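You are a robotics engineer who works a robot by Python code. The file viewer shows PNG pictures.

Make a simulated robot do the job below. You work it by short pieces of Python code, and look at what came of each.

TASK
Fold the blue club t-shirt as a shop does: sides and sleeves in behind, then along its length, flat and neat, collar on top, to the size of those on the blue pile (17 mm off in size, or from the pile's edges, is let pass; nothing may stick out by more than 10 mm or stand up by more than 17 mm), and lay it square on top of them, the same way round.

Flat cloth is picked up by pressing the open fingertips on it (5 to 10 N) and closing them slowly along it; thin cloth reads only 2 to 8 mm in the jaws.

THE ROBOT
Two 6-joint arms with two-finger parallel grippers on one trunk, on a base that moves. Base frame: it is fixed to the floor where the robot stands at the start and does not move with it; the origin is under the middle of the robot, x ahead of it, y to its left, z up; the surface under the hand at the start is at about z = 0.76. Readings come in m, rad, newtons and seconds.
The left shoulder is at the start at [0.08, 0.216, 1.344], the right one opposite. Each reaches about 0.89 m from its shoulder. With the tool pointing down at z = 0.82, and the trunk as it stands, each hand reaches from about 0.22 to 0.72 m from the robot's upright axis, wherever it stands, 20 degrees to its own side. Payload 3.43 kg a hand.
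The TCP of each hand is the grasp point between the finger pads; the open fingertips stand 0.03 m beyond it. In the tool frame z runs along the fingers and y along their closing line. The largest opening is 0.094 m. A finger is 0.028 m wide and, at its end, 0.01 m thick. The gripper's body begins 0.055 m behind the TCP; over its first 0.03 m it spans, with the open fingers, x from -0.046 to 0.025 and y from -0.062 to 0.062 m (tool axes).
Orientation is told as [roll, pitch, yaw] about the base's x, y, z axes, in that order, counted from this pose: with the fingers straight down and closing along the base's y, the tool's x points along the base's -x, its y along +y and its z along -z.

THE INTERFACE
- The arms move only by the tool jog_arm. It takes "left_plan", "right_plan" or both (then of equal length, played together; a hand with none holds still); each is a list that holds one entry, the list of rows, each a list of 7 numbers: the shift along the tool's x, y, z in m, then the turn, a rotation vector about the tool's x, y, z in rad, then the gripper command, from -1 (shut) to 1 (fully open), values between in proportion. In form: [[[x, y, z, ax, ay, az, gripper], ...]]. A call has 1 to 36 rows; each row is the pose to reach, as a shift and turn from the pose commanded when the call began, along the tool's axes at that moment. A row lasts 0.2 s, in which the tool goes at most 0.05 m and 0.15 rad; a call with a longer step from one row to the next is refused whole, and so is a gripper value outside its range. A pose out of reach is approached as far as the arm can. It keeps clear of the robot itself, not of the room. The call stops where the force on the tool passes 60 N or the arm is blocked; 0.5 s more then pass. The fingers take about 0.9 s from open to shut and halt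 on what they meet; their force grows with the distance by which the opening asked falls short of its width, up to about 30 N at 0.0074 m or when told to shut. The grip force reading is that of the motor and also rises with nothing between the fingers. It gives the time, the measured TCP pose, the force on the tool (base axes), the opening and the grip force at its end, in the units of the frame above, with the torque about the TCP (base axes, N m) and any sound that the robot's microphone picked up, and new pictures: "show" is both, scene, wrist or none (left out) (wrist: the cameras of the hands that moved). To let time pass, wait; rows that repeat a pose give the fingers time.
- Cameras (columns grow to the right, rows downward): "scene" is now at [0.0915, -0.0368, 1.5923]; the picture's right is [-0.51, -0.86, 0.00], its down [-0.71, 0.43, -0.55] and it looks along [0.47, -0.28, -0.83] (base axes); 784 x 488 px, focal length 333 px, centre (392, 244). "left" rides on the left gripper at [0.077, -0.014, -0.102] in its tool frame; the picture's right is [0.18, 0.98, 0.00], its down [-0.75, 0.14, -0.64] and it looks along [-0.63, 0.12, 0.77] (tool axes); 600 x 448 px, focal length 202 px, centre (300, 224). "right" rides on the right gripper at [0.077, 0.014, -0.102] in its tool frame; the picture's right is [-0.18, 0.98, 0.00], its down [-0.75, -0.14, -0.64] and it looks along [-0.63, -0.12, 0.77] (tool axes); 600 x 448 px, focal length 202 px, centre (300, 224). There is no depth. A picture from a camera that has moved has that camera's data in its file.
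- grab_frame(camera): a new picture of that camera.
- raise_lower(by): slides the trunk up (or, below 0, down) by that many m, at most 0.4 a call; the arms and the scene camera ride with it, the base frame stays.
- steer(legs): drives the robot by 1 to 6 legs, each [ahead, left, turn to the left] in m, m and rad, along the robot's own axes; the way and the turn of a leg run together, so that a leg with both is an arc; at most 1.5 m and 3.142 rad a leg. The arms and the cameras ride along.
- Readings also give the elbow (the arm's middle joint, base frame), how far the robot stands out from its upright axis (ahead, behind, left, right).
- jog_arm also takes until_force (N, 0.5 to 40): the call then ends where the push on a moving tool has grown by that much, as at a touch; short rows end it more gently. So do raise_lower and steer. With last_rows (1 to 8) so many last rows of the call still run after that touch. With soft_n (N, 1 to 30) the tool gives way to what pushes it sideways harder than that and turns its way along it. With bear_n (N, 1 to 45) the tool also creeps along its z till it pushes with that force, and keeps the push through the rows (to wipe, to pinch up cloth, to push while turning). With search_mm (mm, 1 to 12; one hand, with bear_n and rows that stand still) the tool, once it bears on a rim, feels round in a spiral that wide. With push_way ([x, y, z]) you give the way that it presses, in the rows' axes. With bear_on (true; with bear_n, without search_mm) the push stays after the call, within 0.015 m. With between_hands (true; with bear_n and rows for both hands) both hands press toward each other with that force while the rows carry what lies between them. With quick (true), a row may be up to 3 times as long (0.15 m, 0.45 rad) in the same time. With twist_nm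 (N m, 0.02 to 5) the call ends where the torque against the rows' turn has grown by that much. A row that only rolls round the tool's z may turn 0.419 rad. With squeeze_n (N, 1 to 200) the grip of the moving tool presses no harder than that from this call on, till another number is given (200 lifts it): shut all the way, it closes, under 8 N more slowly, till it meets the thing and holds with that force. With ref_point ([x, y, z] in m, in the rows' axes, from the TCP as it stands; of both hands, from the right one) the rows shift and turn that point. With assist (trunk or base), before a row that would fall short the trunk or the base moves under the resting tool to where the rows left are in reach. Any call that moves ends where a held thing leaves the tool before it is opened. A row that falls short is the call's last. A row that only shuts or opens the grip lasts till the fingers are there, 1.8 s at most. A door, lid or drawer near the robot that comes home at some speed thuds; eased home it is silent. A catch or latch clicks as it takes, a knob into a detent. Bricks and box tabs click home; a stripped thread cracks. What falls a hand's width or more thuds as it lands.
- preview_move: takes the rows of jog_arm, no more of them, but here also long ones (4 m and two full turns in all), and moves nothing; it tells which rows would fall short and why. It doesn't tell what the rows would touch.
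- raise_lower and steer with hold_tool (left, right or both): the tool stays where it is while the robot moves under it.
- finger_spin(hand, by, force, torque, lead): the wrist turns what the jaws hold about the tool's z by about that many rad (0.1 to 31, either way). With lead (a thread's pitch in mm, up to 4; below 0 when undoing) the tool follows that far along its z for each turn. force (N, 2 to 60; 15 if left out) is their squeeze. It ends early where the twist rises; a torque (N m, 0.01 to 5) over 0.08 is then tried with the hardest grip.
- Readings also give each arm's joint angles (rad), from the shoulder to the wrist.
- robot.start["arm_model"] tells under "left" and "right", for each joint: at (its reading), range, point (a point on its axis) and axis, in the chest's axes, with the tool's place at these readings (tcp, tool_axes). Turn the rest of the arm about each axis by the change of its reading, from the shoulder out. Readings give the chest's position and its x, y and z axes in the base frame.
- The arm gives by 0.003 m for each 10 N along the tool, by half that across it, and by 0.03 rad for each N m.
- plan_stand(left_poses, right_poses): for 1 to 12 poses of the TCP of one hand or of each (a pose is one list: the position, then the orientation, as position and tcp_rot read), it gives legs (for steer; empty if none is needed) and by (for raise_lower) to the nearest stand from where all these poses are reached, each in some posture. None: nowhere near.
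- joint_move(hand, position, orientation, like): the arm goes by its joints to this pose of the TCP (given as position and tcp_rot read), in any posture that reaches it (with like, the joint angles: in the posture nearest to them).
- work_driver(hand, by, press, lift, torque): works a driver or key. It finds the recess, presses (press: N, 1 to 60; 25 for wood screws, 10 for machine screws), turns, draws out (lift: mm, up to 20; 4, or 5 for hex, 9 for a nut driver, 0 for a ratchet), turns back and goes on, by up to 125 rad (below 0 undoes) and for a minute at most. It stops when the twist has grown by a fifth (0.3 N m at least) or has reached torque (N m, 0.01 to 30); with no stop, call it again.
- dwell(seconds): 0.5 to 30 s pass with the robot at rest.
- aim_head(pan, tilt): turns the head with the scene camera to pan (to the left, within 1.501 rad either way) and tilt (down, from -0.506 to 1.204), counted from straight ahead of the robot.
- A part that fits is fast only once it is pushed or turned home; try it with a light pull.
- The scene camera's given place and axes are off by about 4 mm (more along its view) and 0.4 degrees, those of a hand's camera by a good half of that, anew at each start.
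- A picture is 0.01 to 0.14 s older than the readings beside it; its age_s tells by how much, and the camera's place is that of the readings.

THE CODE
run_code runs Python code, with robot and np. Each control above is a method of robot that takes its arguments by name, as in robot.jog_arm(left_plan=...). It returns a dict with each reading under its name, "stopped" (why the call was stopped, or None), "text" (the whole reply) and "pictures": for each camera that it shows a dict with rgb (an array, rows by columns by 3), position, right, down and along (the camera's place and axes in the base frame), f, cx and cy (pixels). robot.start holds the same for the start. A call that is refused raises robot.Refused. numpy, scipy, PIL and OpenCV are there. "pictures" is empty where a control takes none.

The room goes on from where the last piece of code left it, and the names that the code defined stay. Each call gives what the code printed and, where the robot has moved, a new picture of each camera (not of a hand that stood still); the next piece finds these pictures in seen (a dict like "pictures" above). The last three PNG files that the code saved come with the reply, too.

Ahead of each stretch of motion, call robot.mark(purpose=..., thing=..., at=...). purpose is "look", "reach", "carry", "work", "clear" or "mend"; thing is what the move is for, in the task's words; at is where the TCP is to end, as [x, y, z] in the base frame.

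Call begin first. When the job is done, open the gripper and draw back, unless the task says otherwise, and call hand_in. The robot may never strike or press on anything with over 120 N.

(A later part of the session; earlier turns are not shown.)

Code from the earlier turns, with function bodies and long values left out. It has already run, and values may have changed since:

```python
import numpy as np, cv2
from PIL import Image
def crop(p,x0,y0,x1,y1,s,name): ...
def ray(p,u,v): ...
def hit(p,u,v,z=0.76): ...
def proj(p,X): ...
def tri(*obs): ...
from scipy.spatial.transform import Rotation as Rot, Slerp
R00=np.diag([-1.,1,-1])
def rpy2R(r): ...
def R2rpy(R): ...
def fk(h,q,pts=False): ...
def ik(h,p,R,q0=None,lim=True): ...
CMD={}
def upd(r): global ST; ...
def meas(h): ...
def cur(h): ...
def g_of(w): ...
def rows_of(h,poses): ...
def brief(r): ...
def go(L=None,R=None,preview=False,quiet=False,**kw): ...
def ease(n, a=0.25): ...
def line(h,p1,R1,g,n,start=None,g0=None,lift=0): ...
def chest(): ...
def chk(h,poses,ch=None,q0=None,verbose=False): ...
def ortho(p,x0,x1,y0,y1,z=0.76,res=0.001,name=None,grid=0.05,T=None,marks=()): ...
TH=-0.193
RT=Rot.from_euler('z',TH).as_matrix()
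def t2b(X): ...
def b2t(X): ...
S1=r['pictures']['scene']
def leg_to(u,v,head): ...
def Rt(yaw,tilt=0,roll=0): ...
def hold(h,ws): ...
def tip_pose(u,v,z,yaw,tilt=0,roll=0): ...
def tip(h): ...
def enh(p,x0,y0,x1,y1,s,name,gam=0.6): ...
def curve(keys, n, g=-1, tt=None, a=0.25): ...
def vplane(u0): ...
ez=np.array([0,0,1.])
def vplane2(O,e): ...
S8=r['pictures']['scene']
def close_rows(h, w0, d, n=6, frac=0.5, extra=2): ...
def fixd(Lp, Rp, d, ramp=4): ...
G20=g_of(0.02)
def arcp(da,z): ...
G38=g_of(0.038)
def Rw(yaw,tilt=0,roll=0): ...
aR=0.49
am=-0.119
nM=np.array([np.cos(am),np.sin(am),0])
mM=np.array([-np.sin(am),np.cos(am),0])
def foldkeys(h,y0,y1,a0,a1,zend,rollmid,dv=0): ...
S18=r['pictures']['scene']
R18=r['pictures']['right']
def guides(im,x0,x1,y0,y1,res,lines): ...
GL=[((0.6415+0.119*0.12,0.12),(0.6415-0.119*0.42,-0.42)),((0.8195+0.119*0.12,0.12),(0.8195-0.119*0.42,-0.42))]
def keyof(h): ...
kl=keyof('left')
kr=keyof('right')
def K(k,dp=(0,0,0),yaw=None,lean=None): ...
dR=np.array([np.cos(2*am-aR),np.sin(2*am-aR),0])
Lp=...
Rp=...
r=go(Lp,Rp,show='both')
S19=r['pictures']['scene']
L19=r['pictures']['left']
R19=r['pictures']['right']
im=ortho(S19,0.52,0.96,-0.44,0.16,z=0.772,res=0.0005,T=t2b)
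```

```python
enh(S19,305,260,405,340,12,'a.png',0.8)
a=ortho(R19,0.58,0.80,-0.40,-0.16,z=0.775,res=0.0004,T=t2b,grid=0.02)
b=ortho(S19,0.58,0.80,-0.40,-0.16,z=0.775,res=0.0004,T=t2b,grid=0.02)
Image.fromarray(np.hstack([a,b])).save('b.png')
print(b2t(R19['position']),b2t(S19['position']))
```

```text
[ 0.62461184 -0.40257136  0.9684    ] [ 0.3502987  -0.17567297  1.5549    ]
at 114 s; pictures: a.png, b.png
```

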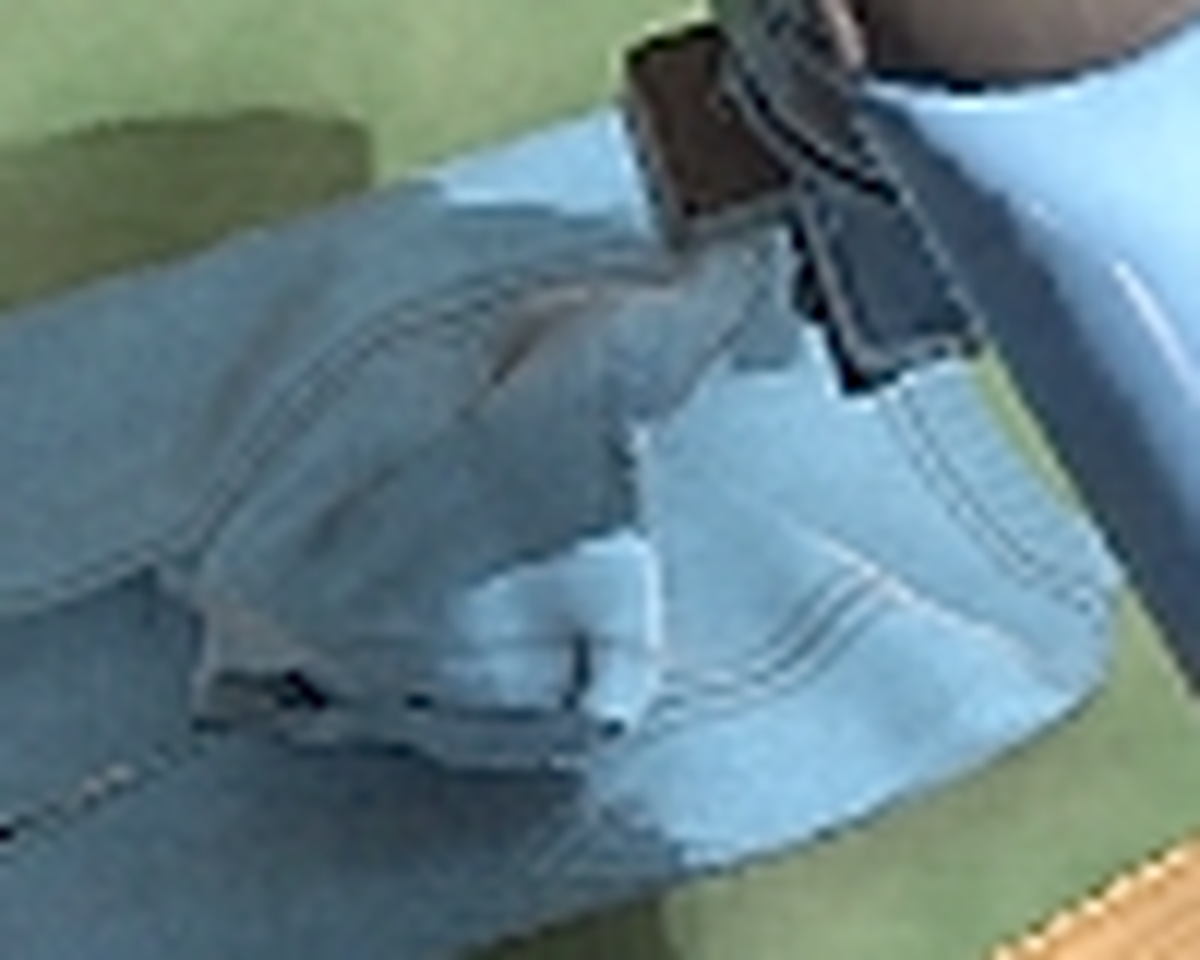

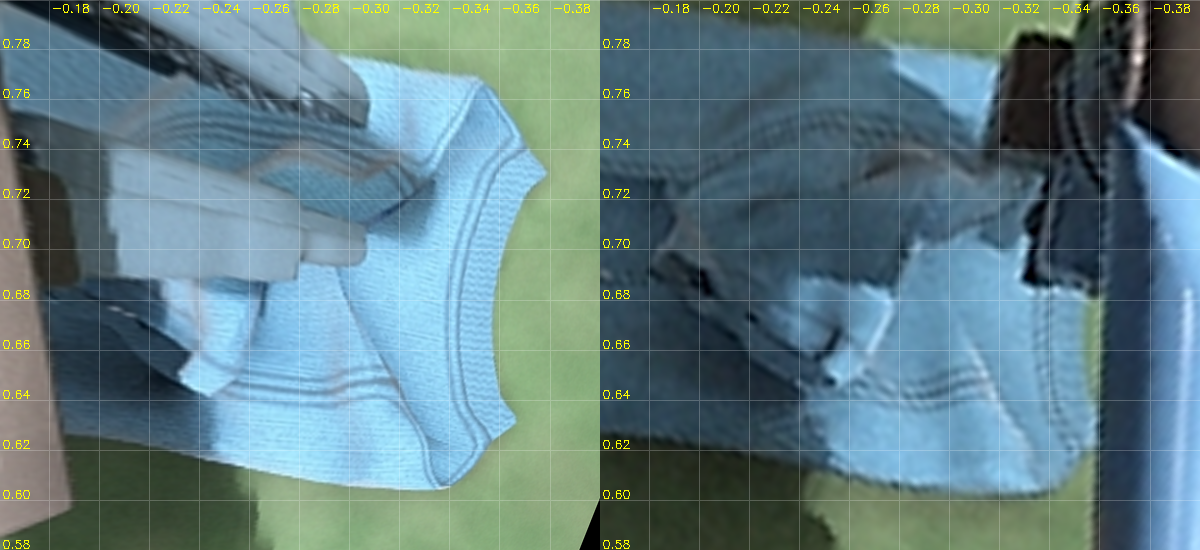

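```python
ortho(L19,0.62,0.86,-0.06,0.13,z=0.768,res=0.0003,T=t2b,name='a.png',grid=0.02)
ims=[ortho(s,0.65,0.95,-0.72,-0.45,z=0.79,res=0.0006,T=t2b,grid=0.02) for s in (S1,S8,S18)]
Image.fromarray(np.hstack(ims)).save('b.png')
print('bench foot',b2t(hit(S1,603,185,0)),b2t(hit(S1,510,90,0)))
c,A=chest()
for dv in (0,0.04):
  for cz in (1.306,1.28):
    cc=c+t2b([0,dv,0]);cc[2]=cz
    for h,k,q0 in(('left',[0.667,0.064,0.762,am,0,-0.07],[0,0,2,0,-1.9,0]),('right',[0.808,0.043,0.762,am+np.pi,0,-0.07],[-0.7,0.8,0.7,0,-1.5,-2.3])):
        p,R=tip_pose(*k);q,e=ik(h,A.T@(p-cc),A.T@R,np.array(q0,float));print(dv,cz,h,np.round(q,2),round(e,4))
```

```text
bench foot [ 1.05869095e+00 -1.82764649e+00  2.22044605e-16] [ 2.20153076 -1.82121411  0.        ]
0 1.306 left [ 0.01 -0.07  1.92  0.07 -1.86 -0.11] 0.0
0 1.306 right [-0.72  1.01  0.22 -0.05 -1.23 -2.28] 0.0105
0 1.28 left [ 0.01 -0.05  1.99  0.08 -1.94 -0.1 ] 0.0
0 1.28 right [-0.72  1.04  0.22 -0.05 -1.3  -2.28] 0.0023
0.04 1.306 left [-0.11 -0.06  1.92  0.07 -1.85  0.01] 0.0
0.04 1.306 right [-0.67  0.84  0.54 -0.06 -1.42 -2.34] 0.0
0.04 1.28 left [-0.11 -0.05  1.99  0.07 -1.93  0.02] 0.0
0.04 1.28 right [-0.67  0.8   0.71 -0.05 -1.55 -2.35] 0.0
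at 114 s; pictures: a.png, b.png
```

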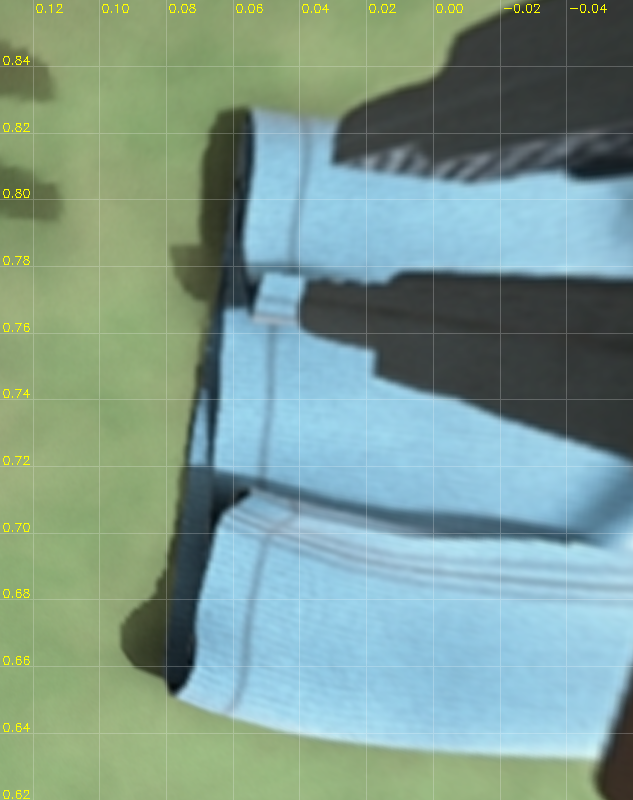

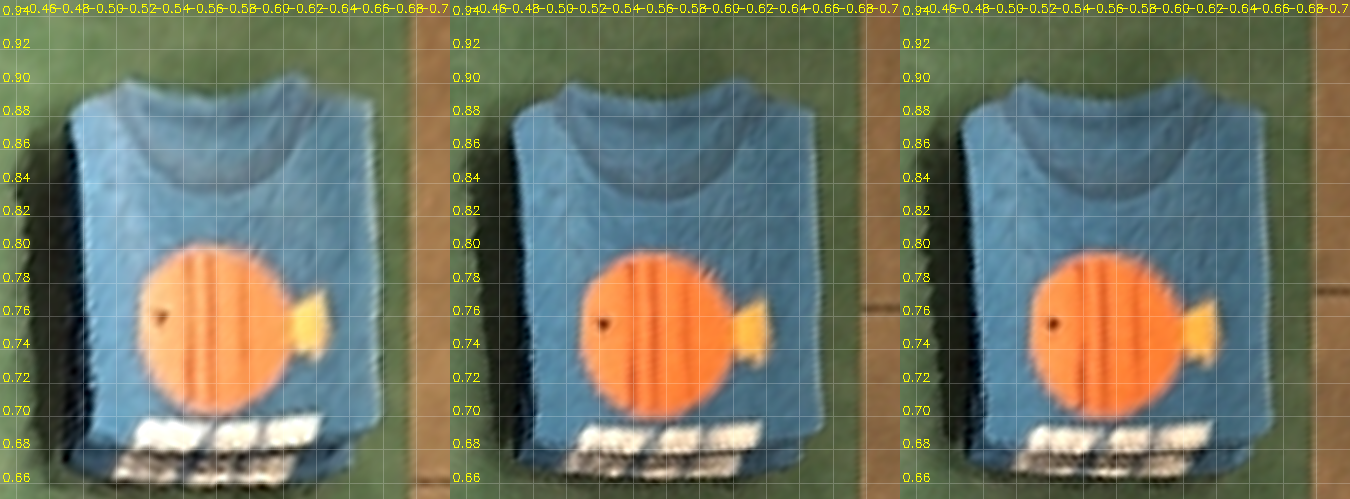

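```python
kl=keyof('left');kr=keyof('right');print(np.round(kl,3),np.round(kr,3))
def hemplan(off,n=24):
    off=np.array(off,float)
    gl=np.array([0.667,0.066,0.772,am,-0.07*mM[0],-0.07*mM[1]]);gr=np.array([0.808,0.046,0.772,am+np.pi,-0.07*mM[0],-0.07*mM[1]])
    Lk=[kl,K(gl,off+0.05*ez,yaw=-0.6,lean=(0.25,0)),K(gl,off+0.02*ez,lean=(0.05,-0.05)),K(gl,off)]
    Rk=[kr,[0.80,-0.12,0.86+off[2],2.3,0.25,0.1],K(gr,off+0.03*ez,lean=(0,0)),K(gr,off)]
    return curve(Lk,n,g=G38,tt=[0,0.55,0.85,1]),curve(Rk,n,g=G38,tt=[0,0.5,0.85,1])
for off in ([0,-0.035,0],[0,0,0.04]):
    Lp,Rp=hemplan(off);chk('left',Lp);chk('right',Rp);go(Lp,Rp,preview=True)
```

```text
[ 0.775  0.053  0.834 -1.691  0.203  0.002] [ 0.69  -0.329  0.85   1.401  0.299 -0.003]
left worst 0.0 max dq 0.12 step 0.014 0.114 q end [-0.09 -0.05  1.94  0.07 -1.89 -0.01]
right worst 0.0 max dq 0.17 step 0.027 0.147 q end [-0.68  0.87  0.51 -0.05 -1.44 -2.33]
every row is in reach
left 17 [ 0.665 -0.061  0.867] [-0.   -0.06  2.16  0.05 -2.01 -0.11] 0.003
left 18 [ 0.666 -0.061  0.861] [ 0.   -0.05  2.13  0.06 -2.01 -0.1 ] 0.0046
left 19 [ 0.667 -0.061  0.856] [ 0.01 -0.05  2.1   0.06 -2.01 -0.1 ] 0.0049
left 20 [ 0.667 -0.061  0.851] [ 0.01 -0.04  2.08  0.07 -2.01 -0.1 ] 0.0046
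left 21 [ 0.668 -0.061  0.847] [ 0.02 -0.04  2.06  0.07 -2.01 -0.1 ] 0.004
left 22 [ 0.668 -0.061  0.844] [ 0.02 -0.04  2.05  0.08 -2.01 -0.1 ] 0.0035
left 23 [ 0.668 -0.061  0.842] [ 0.02 -0.03  2.05  0.08 -2.01 -0.1 ] 0.0031
left worst 0.0049 max dq 0.11 step 0.014 0.114 q end [ 0.02 -0.03  2.05  0.08 -2.01 -0.1 ]
right worst 0.0 max dq 0.19 step 0.034 0.147 q end [-0.73  0.99  0.41 -0.05 -1.45 -2.29]
left hand would fall short: row 19, 20, 21, 22 (row 19: joint 5 at its end (1 is at the shoulder); short by 0.004 m and 0.035 rad; the last pose is in reach with the trunk moved by 0.05 m; with assist the robot looks for a place from which the rows are in reach)
at 114 s; pictures: scene
```

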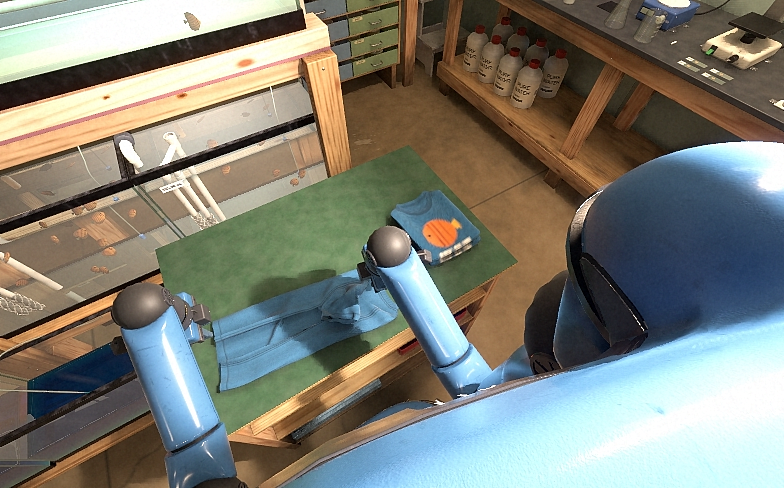

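```python
def segd(a,b,c,d):
    s=np.linspace(0,1,25)[:,None];P1=a+(b-a)*s;P2=c+(d-c)*s
    return np.linalg.norm(P1[:,None]-P2[None],axis=-1).min()
def caps(h,q):
    p,R,J=fk(h,q,True);x,y,z=R.T;sy=-0.014 if h=='left' else 0.014
    C={'upper':(J[1],J[2],0.055),'fore':(J[2],J[4],0.04),'wrist':(J[4],J[4],0.047),'hand':(J[4],p-0.09*z,0.04),
       'body':(p-0.075*z-0.01*x-0.035*y,p-0.075*z-0.01*x+0.035*y,0.042),'cam':(p-0.11*z+0.085*x+sy*y,p-0.125*z+0.06*x,0.025),'fing':(p-0.05*z,p+0.015*z,0.02)}
    return C
def clear(QL,QR):
    out=[]
    for a,b in zip(QL,QR):
        A_=caps('left',a);B_=caps('right',b)
        out.append(min((segd(*A_[i][:2],*B_[j][:2])-A_[i][2]-B_[j][2],i,j) for i in A_ for j in B_))
    print('clearance',[round(float(o[0]),3) for o in out],min(out)[1:])
Lp,Rp=hemplan([0,-0.035,0]);clear(chk('left',Lp),chk('right',Rp))
```

```text
left worst 0.0 max dq 0.12 step 0.014 0.114 q end [-0.09 -0.05  1.94  0.07 -1.89 -0.01]
right worst 0.0 max dq 0.17 step 0.027 0.147 q end [-0.68  0.87  0.51 -0.05 -1.44 -2.33]
clearance [0.28, 0.268, 0.251, 0.231, 0.208, 0.186, 0.167, 0.151, 0.137, 0.125, 0.113, 0.102, 0.089, 0.076, 0.065, 0.056, 0.05, 0.039, 0.033, 0.029, 0.026, 0.024, 0.022, 0.021] ('wrist', 'fore')
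at 114 s; pictures: none, as the robot has not moved
```

```python
robot.mark(purpose="reach",thing="hem of the blue club t-shirt",at=[*map(float,tip_pose(0.807,0.044,0.765,am+np.pi)[0])])
r=upd(robot.steer(legs=[leg_to(0.259,-0.102,TH)]));CMD.clear()
c,A=chest();print(r['stopped'],b2t(c),np.arctan2(A[1,0],A[0,0]))
kl=keyof('left');kr=keyof('right')
G40=g_of(0.04)
gl=np.array([0.666,0.0635,0.776,am,-0.07*mM[0],-0.07*mM[1]]);gr=np.array([0.807,0.044,0.776,am+np.pi,-0.07*mM[0],-0.07*mM[1]])
Lp=curve([kl,K(gl,0.045*ez,yaw=-0.6,lean=(0.25,0)),K(gl,0.02*ez,lean=(0.05,-0.05)),gl],24,g=G40,tt=[0,0.55,0.85,1])
Rp=curve([kr,[0.80,-0.11,0.85,2.3,0.22,0.1],K(gr,0.03*ez,yaw=2.92,lean=(0,0)),gr],24,g=G40,tt=[0,0.5,0.85,1])
QL=chk('left',Lp);QR=chk('right',Rp);clear(QL,QR)
pv=go(Lp,Rp,preview=True)
if 'every row is in reach' in pv['text']:
    r=go(Lp,Rp,show='both')
    L20=r['pictures']['left'];R20=r['pictures']['right']
    enh(R20,190,100,420,270,5,'a.png',1.0);enh(L20,190,100,420,270,5,'b.png',0.8)
```

```text
None [ 0.25900463 -0.10008002  1.3059    ] -0.19361044780040457
left worst 0.0 max dq 0.12 step 0.014 0.115 q end [-0.11 -0.05  1.95  0.07 -1.9   0.01]
right worst 0.0 max dq 0.16 step 0.031 0.112 q end [-0.68  0.83  0.61 -0.05 -1.49 -2.34]
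clearance [0.282, 0.272, 0.257, 0.24, 0.221, 0.202, 0.185, 0.171, 0.158, 0.145, 0.133, 0.12, 0.105, 0.087, 0.071, 0.057, 0.048, 0.039, 0.032, 0.028, 0.024, 0.022, 0.02, 0.019] ('wrist', 'fore')
every row is in reach
t 121.3 stopped: None
left [0.6664, -0.0643, 0.8061] [-0.07, 0.0, -0.309] F [0.5, 0.1, -0.4] gap 0.0395 gf 0.1
right [0.8005, -0.1104, 0.8059] [0.065, -0.002, 2.831] F [1.2, -2.5, -2.5] gap 0.0399 gf 0.1
left joints allow a turn about the tool's z of: [2.967, -2.967] | right joints allow a turn about the tool's z of: [5.236, -0.524] | robot x, y, heading: [0.2363, -0.1485, -0.19] | chest position: [0.2348, -0.1498, 1.3059]
at 121 s; pictures: scene, right, left, a.png, b.png
```

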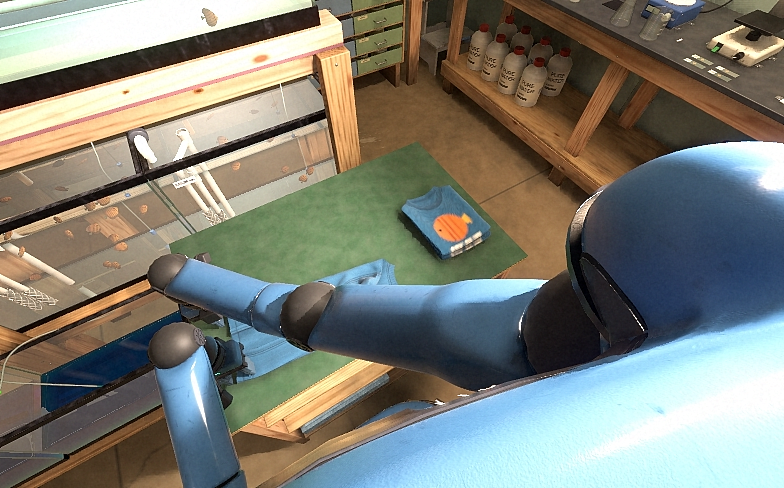

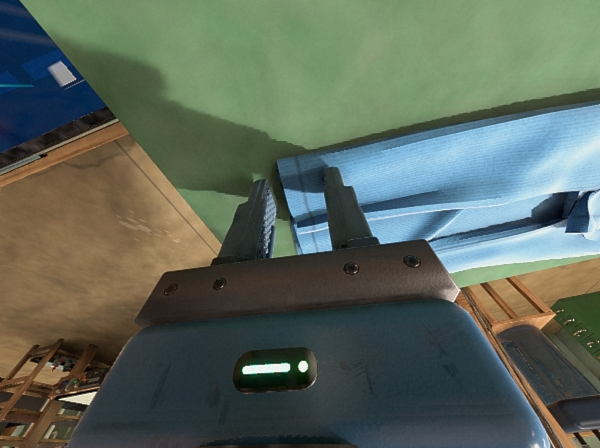

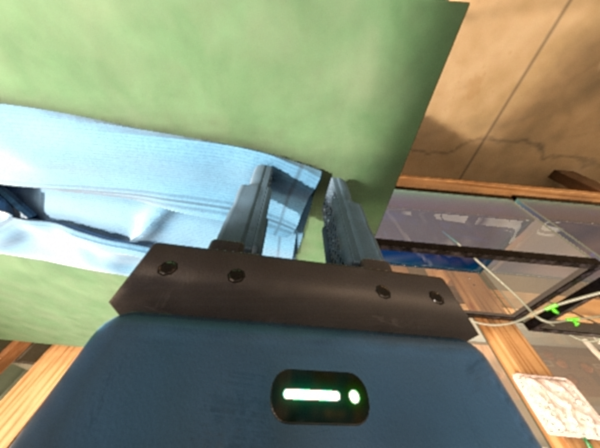

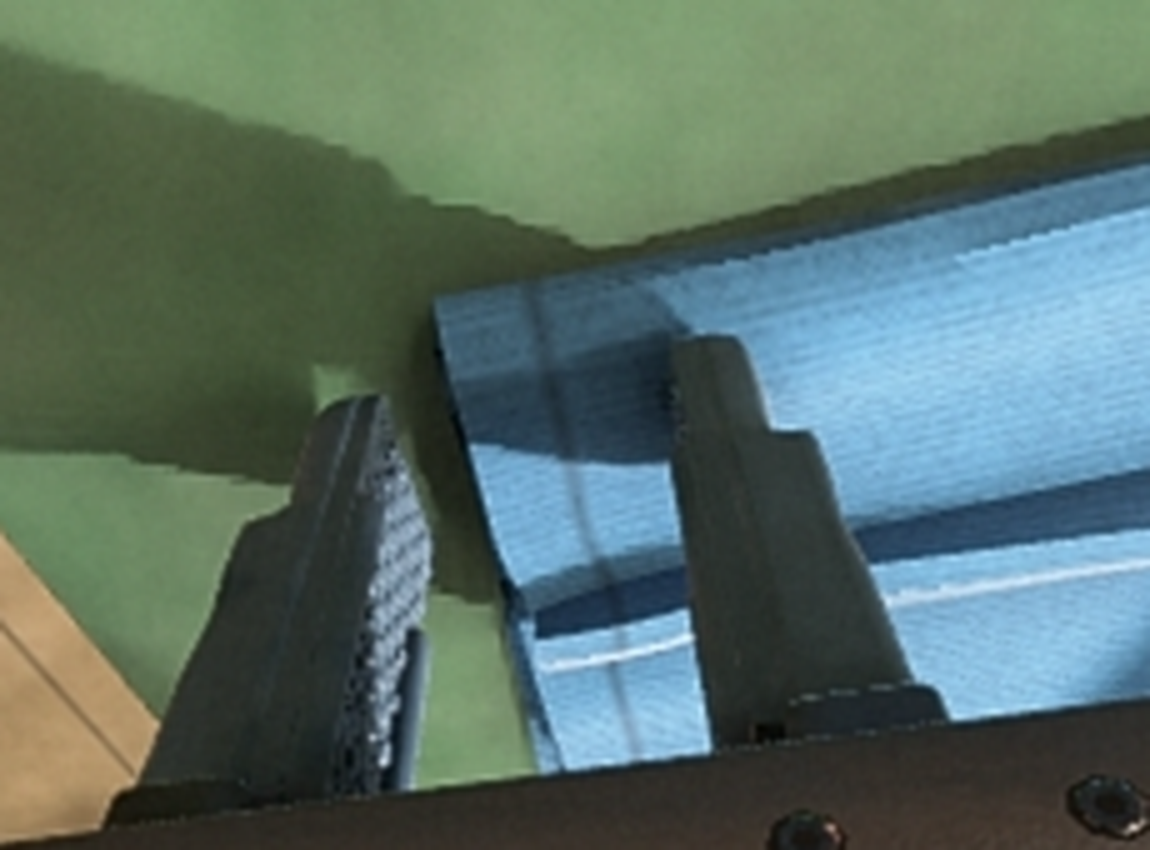

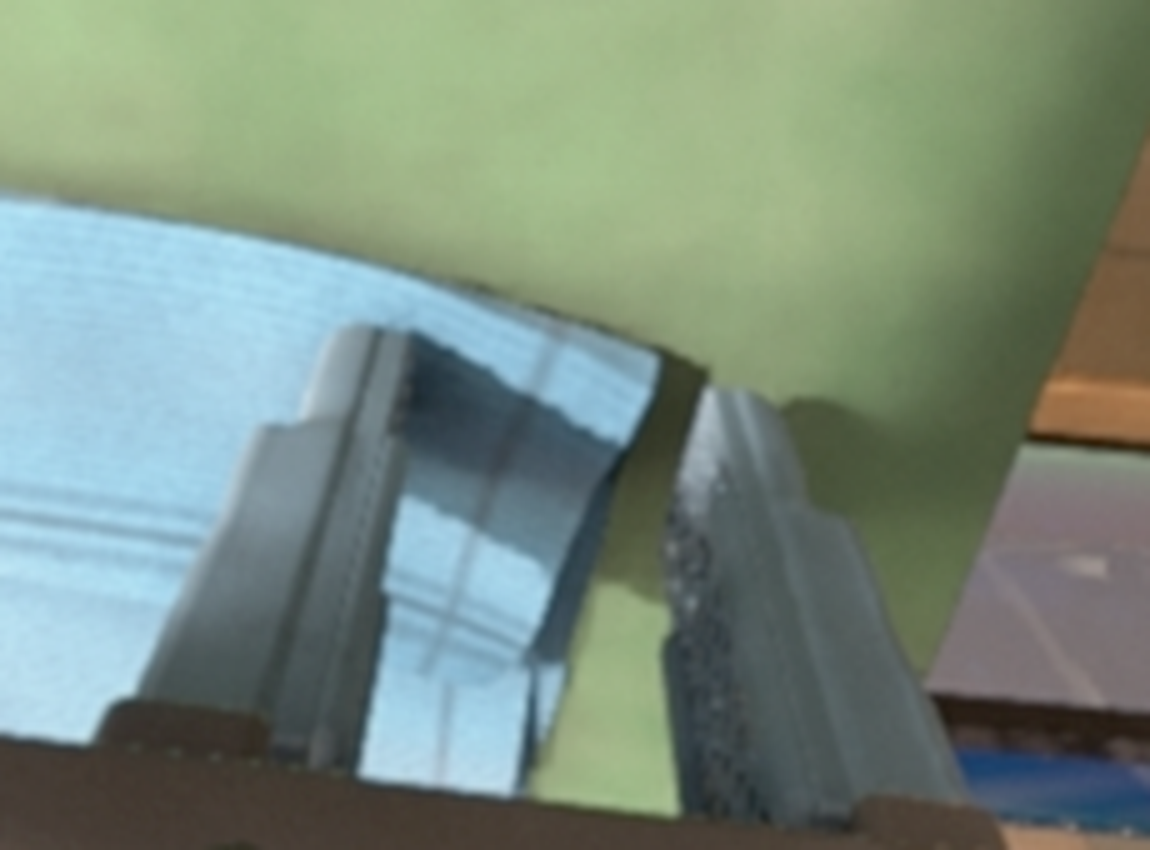

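```python
robot.mark(purpose="work",thing="hem of the blue club t-shirt",at=[*map(float,tip_pose(0.805,0.028,0.763,am+np.pi)[0])])
go(line('left',*tip_pose(*K(gl,-0.010*ez)),G40,2),line('right',*tip_pose(*K(gr,-0.010*ez)),G40,2),quiet=True)
r=go(hold('left',[0.04]*4),hold('right',[0.04]*4),bear_n=7,show='wrist',quiet=True)
print(tip('left'),tip('right'))
r=go(close_rows('left',0.04,-mM,n=8,frac=0.45,extra=4),close_rows('right',0.04,-mM,n=8,frac=0.45,extra=4),bear_n=7,show='wrist',squeeze_n=14)
print(tip('left'),tip('right'))
enh(r['pictures']['right'],190,100,420,270,5,'a.png',1.0);enh(r['pictures']['left'],190,100,420,270,5,'b.png',0.8)
```

```text
[0.66610605 0.06208841 0.7626736 ] [0.80633868 0.04332249 0.76216933]
t 126.6 stopped: None
left [0.6613, -0.0821, 0.7939] [-0.065, -0.003, -0.316] F [1.5, 1.4, 6.7] gap 0.0046 gf 16.1
right [0.7955, -0.1257, 0.7934] [0.059, 0.0, 2.829] F [0.7, 4.4, 7.5] gap 0.0046 gf 15.7
left joints allow a turn about the tool's z of: [2.967, -2.793] | right joints allow a turn about the tool's z of: [5.236, -0.524] | robot x, y, heading: [0.2363, -0.1485, -0.19] | chest position: [0.2335, -0.1491, 1.306]
[0.66461897 0.04431943 0.76396349] [0.80462886 0.02745763 0.7634522 ]
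at 127 s; pictures: scene, right, left, a.png, b.png
```

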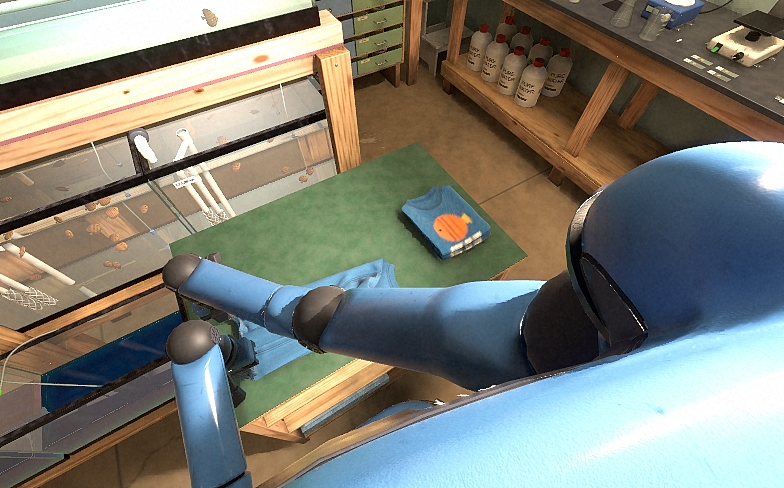

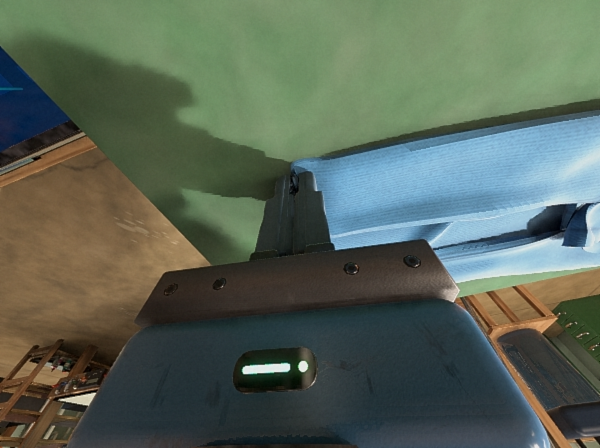

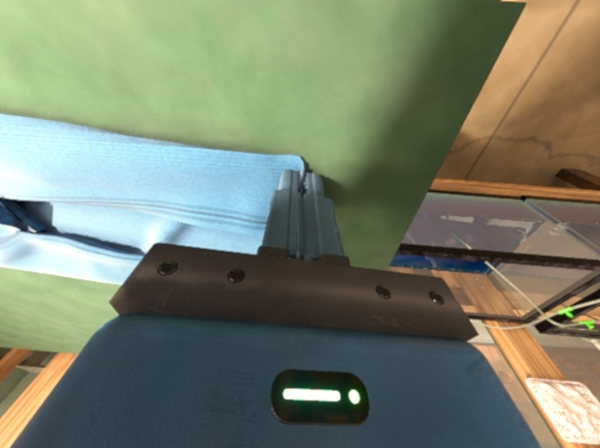

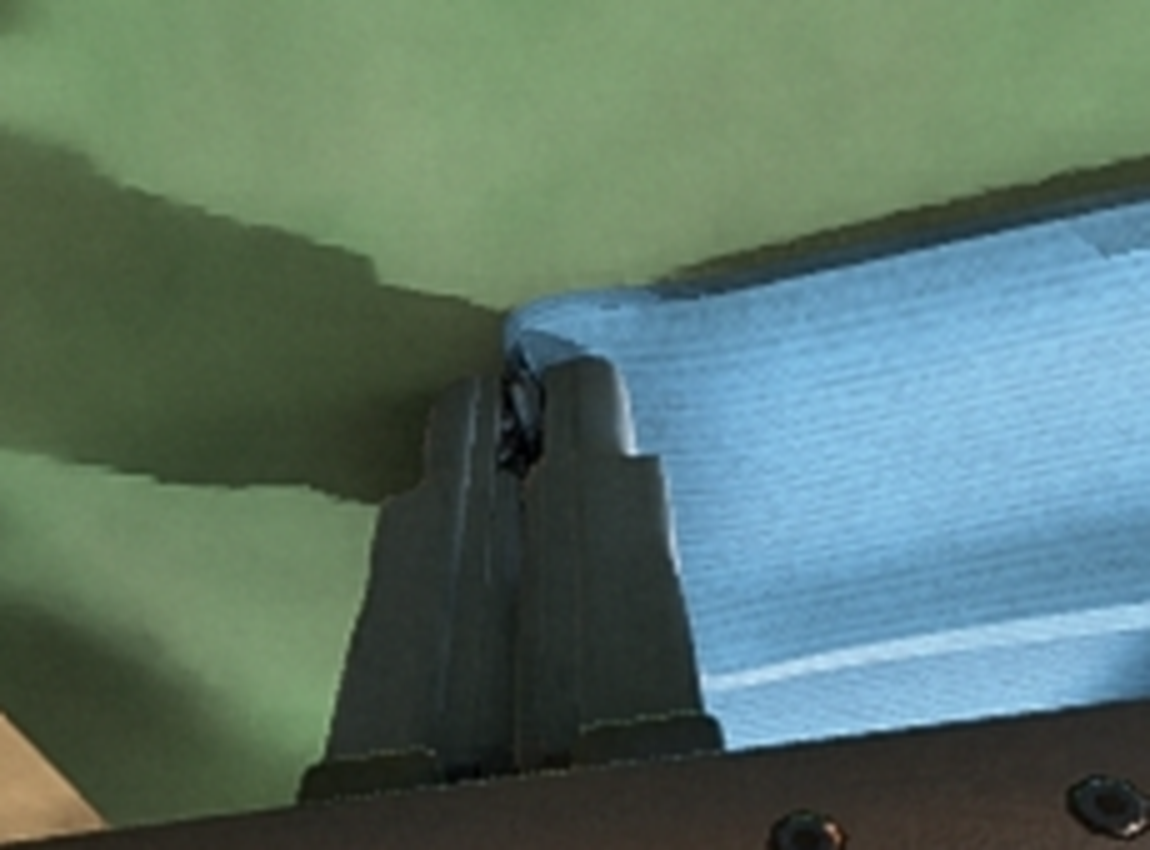

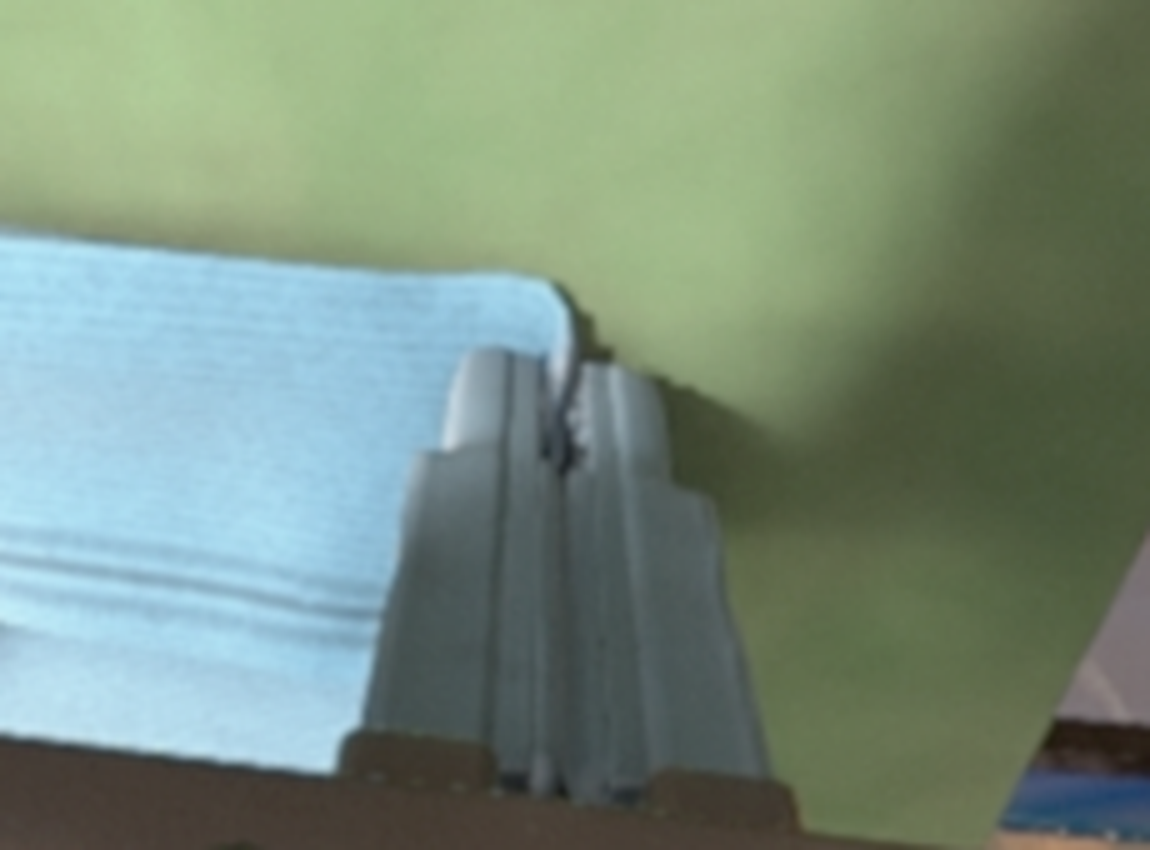

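```python
kl=keyof('left');kr=keyof('right');kr[3]=kr[3]%(2*np.pi);print(np.round(kl,3),np.round(kr,3))
def lean(f,m): return (f*nM+m*mM)[:2]
kl1=K(kl,-0.060*mM+0.105*ez,lean=lean(0.27,0.0));kr1=K(kr,-0.060*mM+0.105*ez,lean=lean(0.10,0.12))
Lp=curve([kl,K(kl,-0.004*mM+0.03*ez,lean=lean(0.05,-0.08)),K(kl,-0.024*mM+0.072*ez,lean=lean(0.18,-0.05)),kl1],10)
Rp=curve([kr,K(kr,-0.004*mM+0.03*ez,lean=lean(0.0,-0.06)),K(kr,-0.024*mM+0.072*ez,lean=lean(0.04,0.02)),kr1],10)
QL=chk('left',Lp);QR=chk('right',Rp);clear(QL,QR)
# last part, as seen from the present stand
def part2(kl1,kr1,dm):
    a=curve([kl1,K(kl1,-0.6*dm*mM-0.03*ez,lean=lean(0.2,0.06)),K(kl1,-dm*mM-0.076*ez,lean=lean(0.08,0.12))],9)
    b=curve([kr1,K(kr1,-0.6*dm*mM-0.03*ez,lean=lean(0.06,0.32)),K(kr1,-dm*mM-0.076*ez,lean=lean(0.0,0.5))],9)
    return a,b
a,b=part2(kl1,kr1,0.062)
clear(chk('left',a,q0=QL[-1]),chk('right',b,q0=QR[-1]))
pv=go(Lp+a,Rp+b,preview=True)
```

```text
[ 0.665  0.044  0.764 -0.123 -0.005 -0.065] [ 0.805  0.027  0.763  3.022 -0.007 -0.059]
left worst 0.0 max dq 0.06 step 0.016 0.047 q end [-0.44 -0.09  2.28 -0.09 -1.93  0.28]
right worst 0.0 max dq 0.12 step 0.017 0.037 q end [-0.54  0.48  1.51  0.04 -1.85 -2.47]
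clearance [0.017, 0.021, 0.025, 0.031, 0.038, 0.044, 0.047, 0.042, 0.037, 0.035] ('wrist', 'fore')
left worst 0.0 max dq 0.06 step 0.015 0.035 q end [-0.64  0.04  1.9  -0.15 -1.93  0.46]
right worst 0.0 max dq 0.06 step 0.015 0.058 q end [-0.25  0.28  1.5   0.46 -1.59 -2.72]
clearance [0.036, 0.039, 0.043, 0.047, 0.05, 0.049, 0.047, 0.046, 0.045] ('body', 'fore')
every row is in reach
at 127 s; pictures: scene
```

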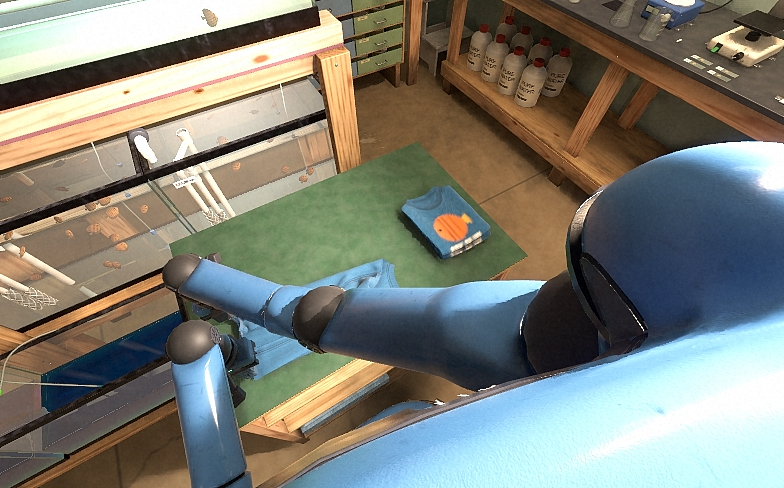

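```python
robot.mark(purpose="work",thing="hem of the blue club t-shirt",at=[*map(float,tip_pose(0.762,-0.326,0.792,am+np.pi,0,0.5)[0])])
r=go(Lp,Rp,show='both')
enh(r['pictures']['right'],190,70,600,330,3,'a.png',0.9);enh(r['pictures']['left'],0,70,410,330,3,'b.png',0.9)
```

```text
t 129.3 stopped: None
left [0.6337, -0.1387, 0.895] [-0.002, -0.269, -0.321] F [0.3, 1.3, 0.1] gap 0.0046 gf 14.7
right [0.7716, -0.1893, 0.8945] [-0.12, 0.1, 2.822] F [0.6, 1.2, -0.2] gap 0.0042 gf 14.4
left joints allow a turn about the tool's z of: [3.142, -1.222] | right joints allow a turn about the tool's z of: [5.411, -0.524] | robot x, y, heading: [0.2363, -0.1485, -0.19] | chest position: [0.2346, -0.1499, 1.3059]
at 129 s; pictures: scene, right, left, a.png, b.png
```

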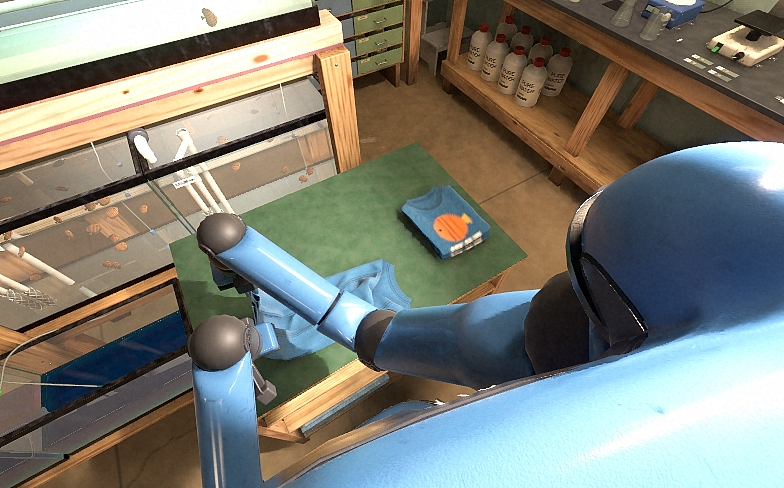

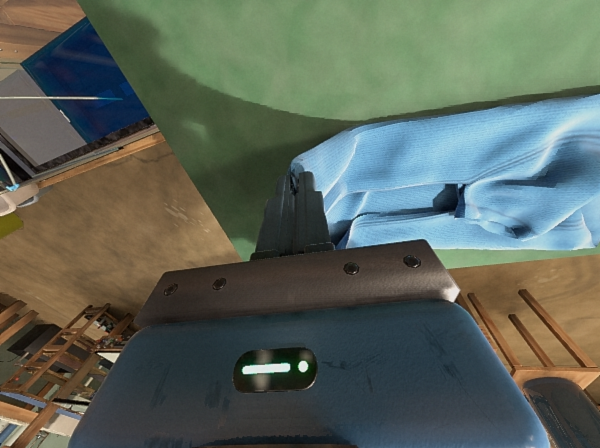

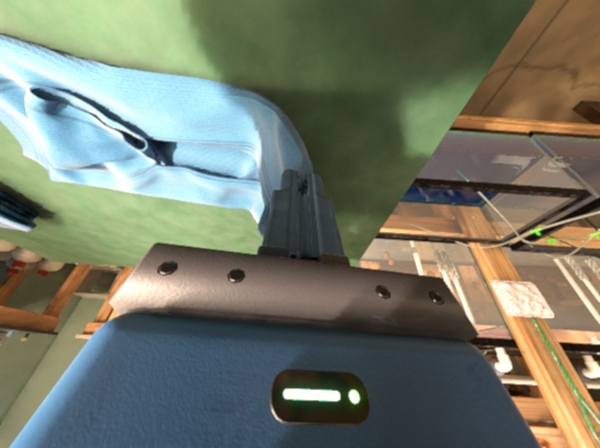

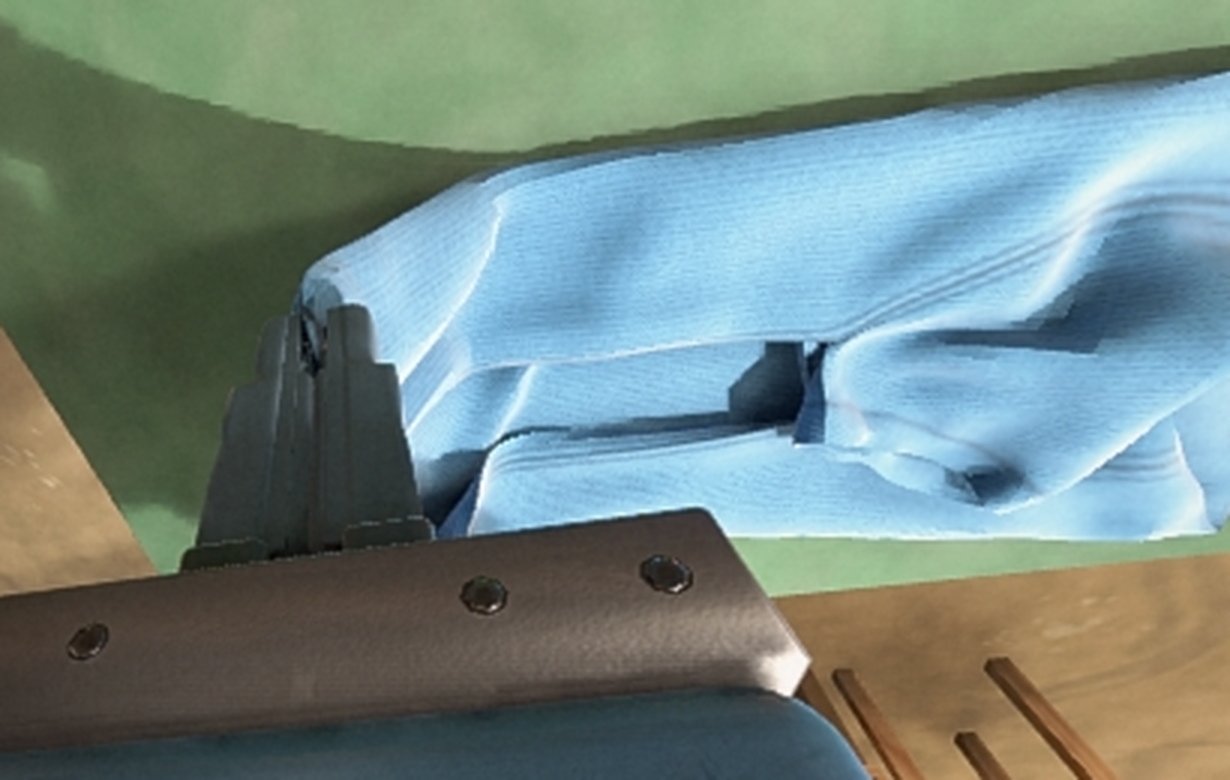

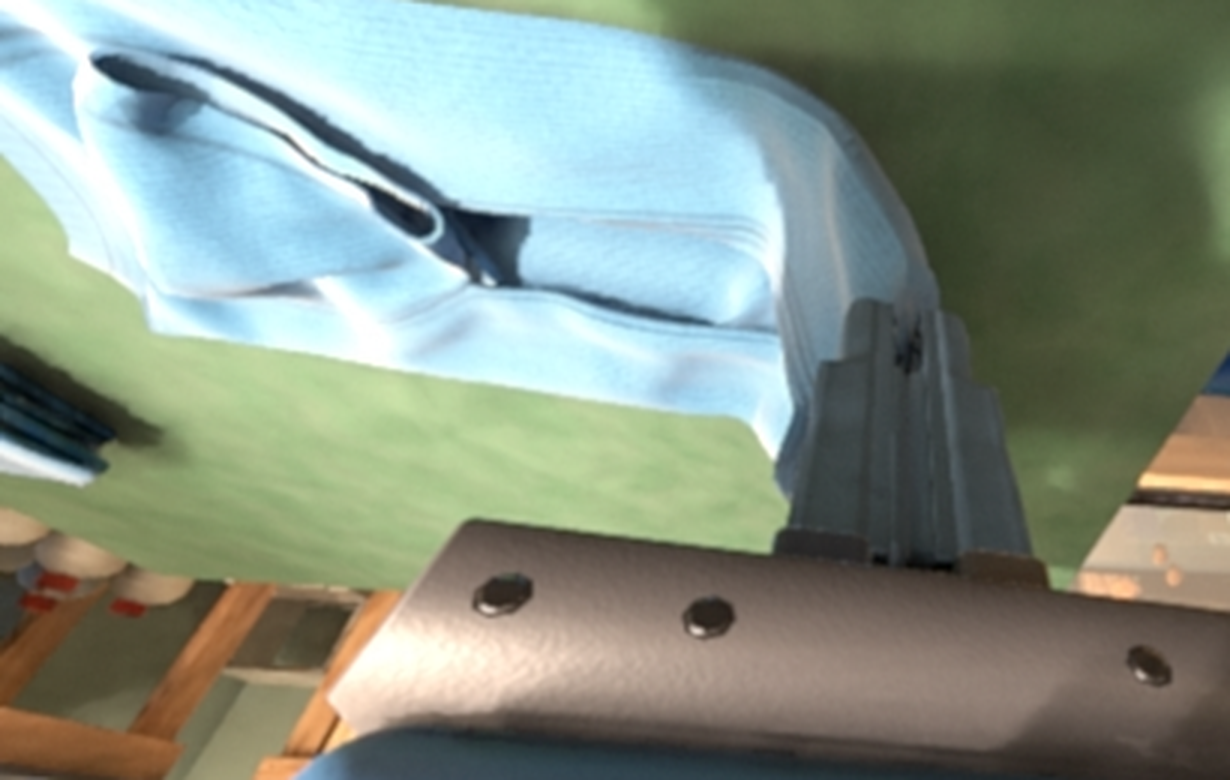

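```python
c,A=chest();ct=b2t(c)-0.232*mM
r=upd(robot.steer(legs=[leg_to(ct[0],ct[1],np.arctan2(A[1,0],A[0,0]))]));CMD.clear();brief(r)
print(tip('left'),tip('right'),tip('left')@mM,tip('right')@mM,tip('left')@nM,tip('right')@nM)
S21=r['pictures']['scene']
im=ortho(S21,0.52,0.96,-0.44,0.16,z=0.772,res=0.0005,T=t2b);Image.fromarray(guides(im,0.52,0.96,-0.44,0.16,0.0005,GL)).save('a.png')
```

```text
t 131.9 stopped: None
left [0.5627, -0.3617, 0.8943] [0.007, -0.271, -0.319] F [0.0, 0.7, 1.6] gap 0.0046 gf 15.5
right [0.7007, -0.4117, 0.8945] [-0.12, 0.099, 2.826] F [1.2, -0.1, -0.6] gap 0.0042 gf 14.7
robot x, y, heading: [0.1594, -0.3696, -0.19] | chest position: [0.1634, -0.3743, 1.3059]
[ 0.62962139 -0.24785712  0.8653956 ] [ 0.77001691 -0.26645454  0.86486158] -0.17135599812952304 -0.1731542361227719 0.6545940497181212 0.7962045402191955
at 132 s; pictures: scene, right, left, a.png
```

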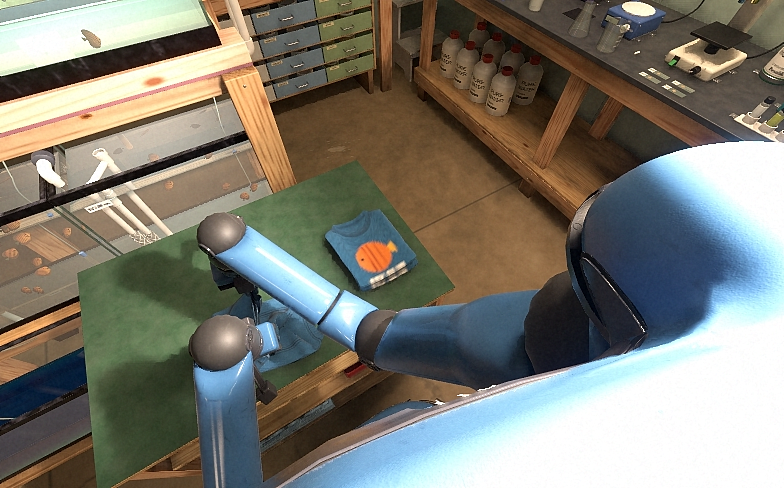

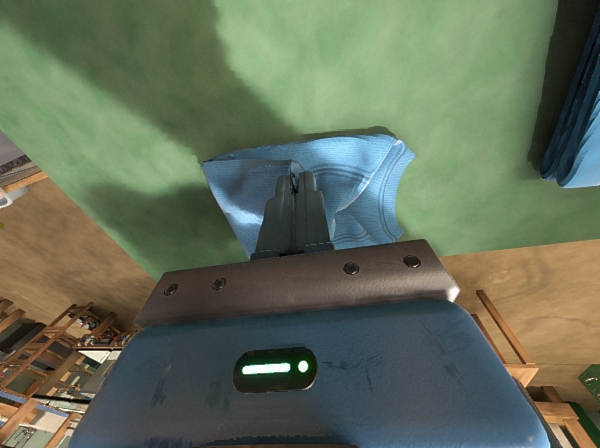

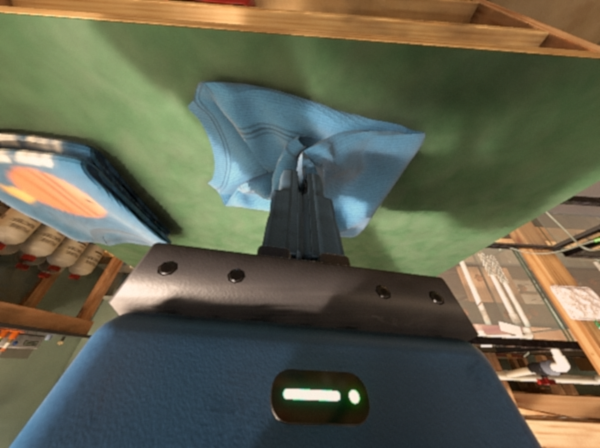

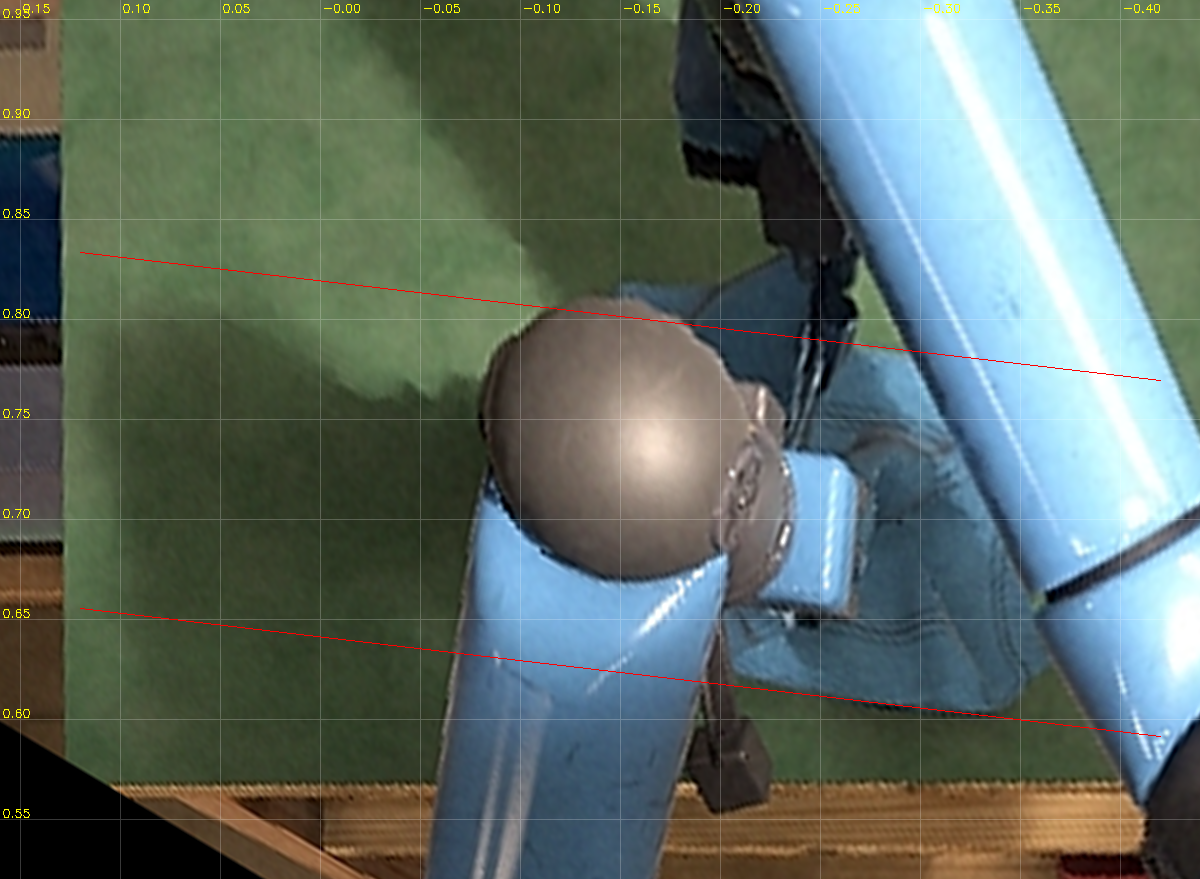

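```python
def nm2b(P): 
    P=np.asarray(P,float);return t2b(P[...,0:1]*nM+P[...,1:2]*mM+P[...,2:3]*ez)
def b2nm(X):
    t=b2t(X);return np.stack([t@nM,t@mM,t[...,2]],-1)
L21=seen['left'];R21=seen['right']
a=ortho(L21,0.60,0.86,-0.32,0.0,z=0.770,res=0.0005,T=nm2b,grid=0.02)
b=ortho(R21,0.60,0.86,-0.32,0.0,z=0.770,res=0.0005,T=nm2b,grid=0.02)
Image.fromarray(np.hstack([a,b])).save('a.png')
print(b2nm(L21['position']),b2nm(R21['position']))
enh(R21,180,110,440,270,5,'b.png',0.9);enh(L21,170,60,450,260,4,'c.png',0.8)
```

```text
[ 0.54578475 -0.18678199  0.9724    ] [ 0.8593935  -0.20394438  1.0013    ]
at 132 s; pictures: a.png, b.png, c.png
```

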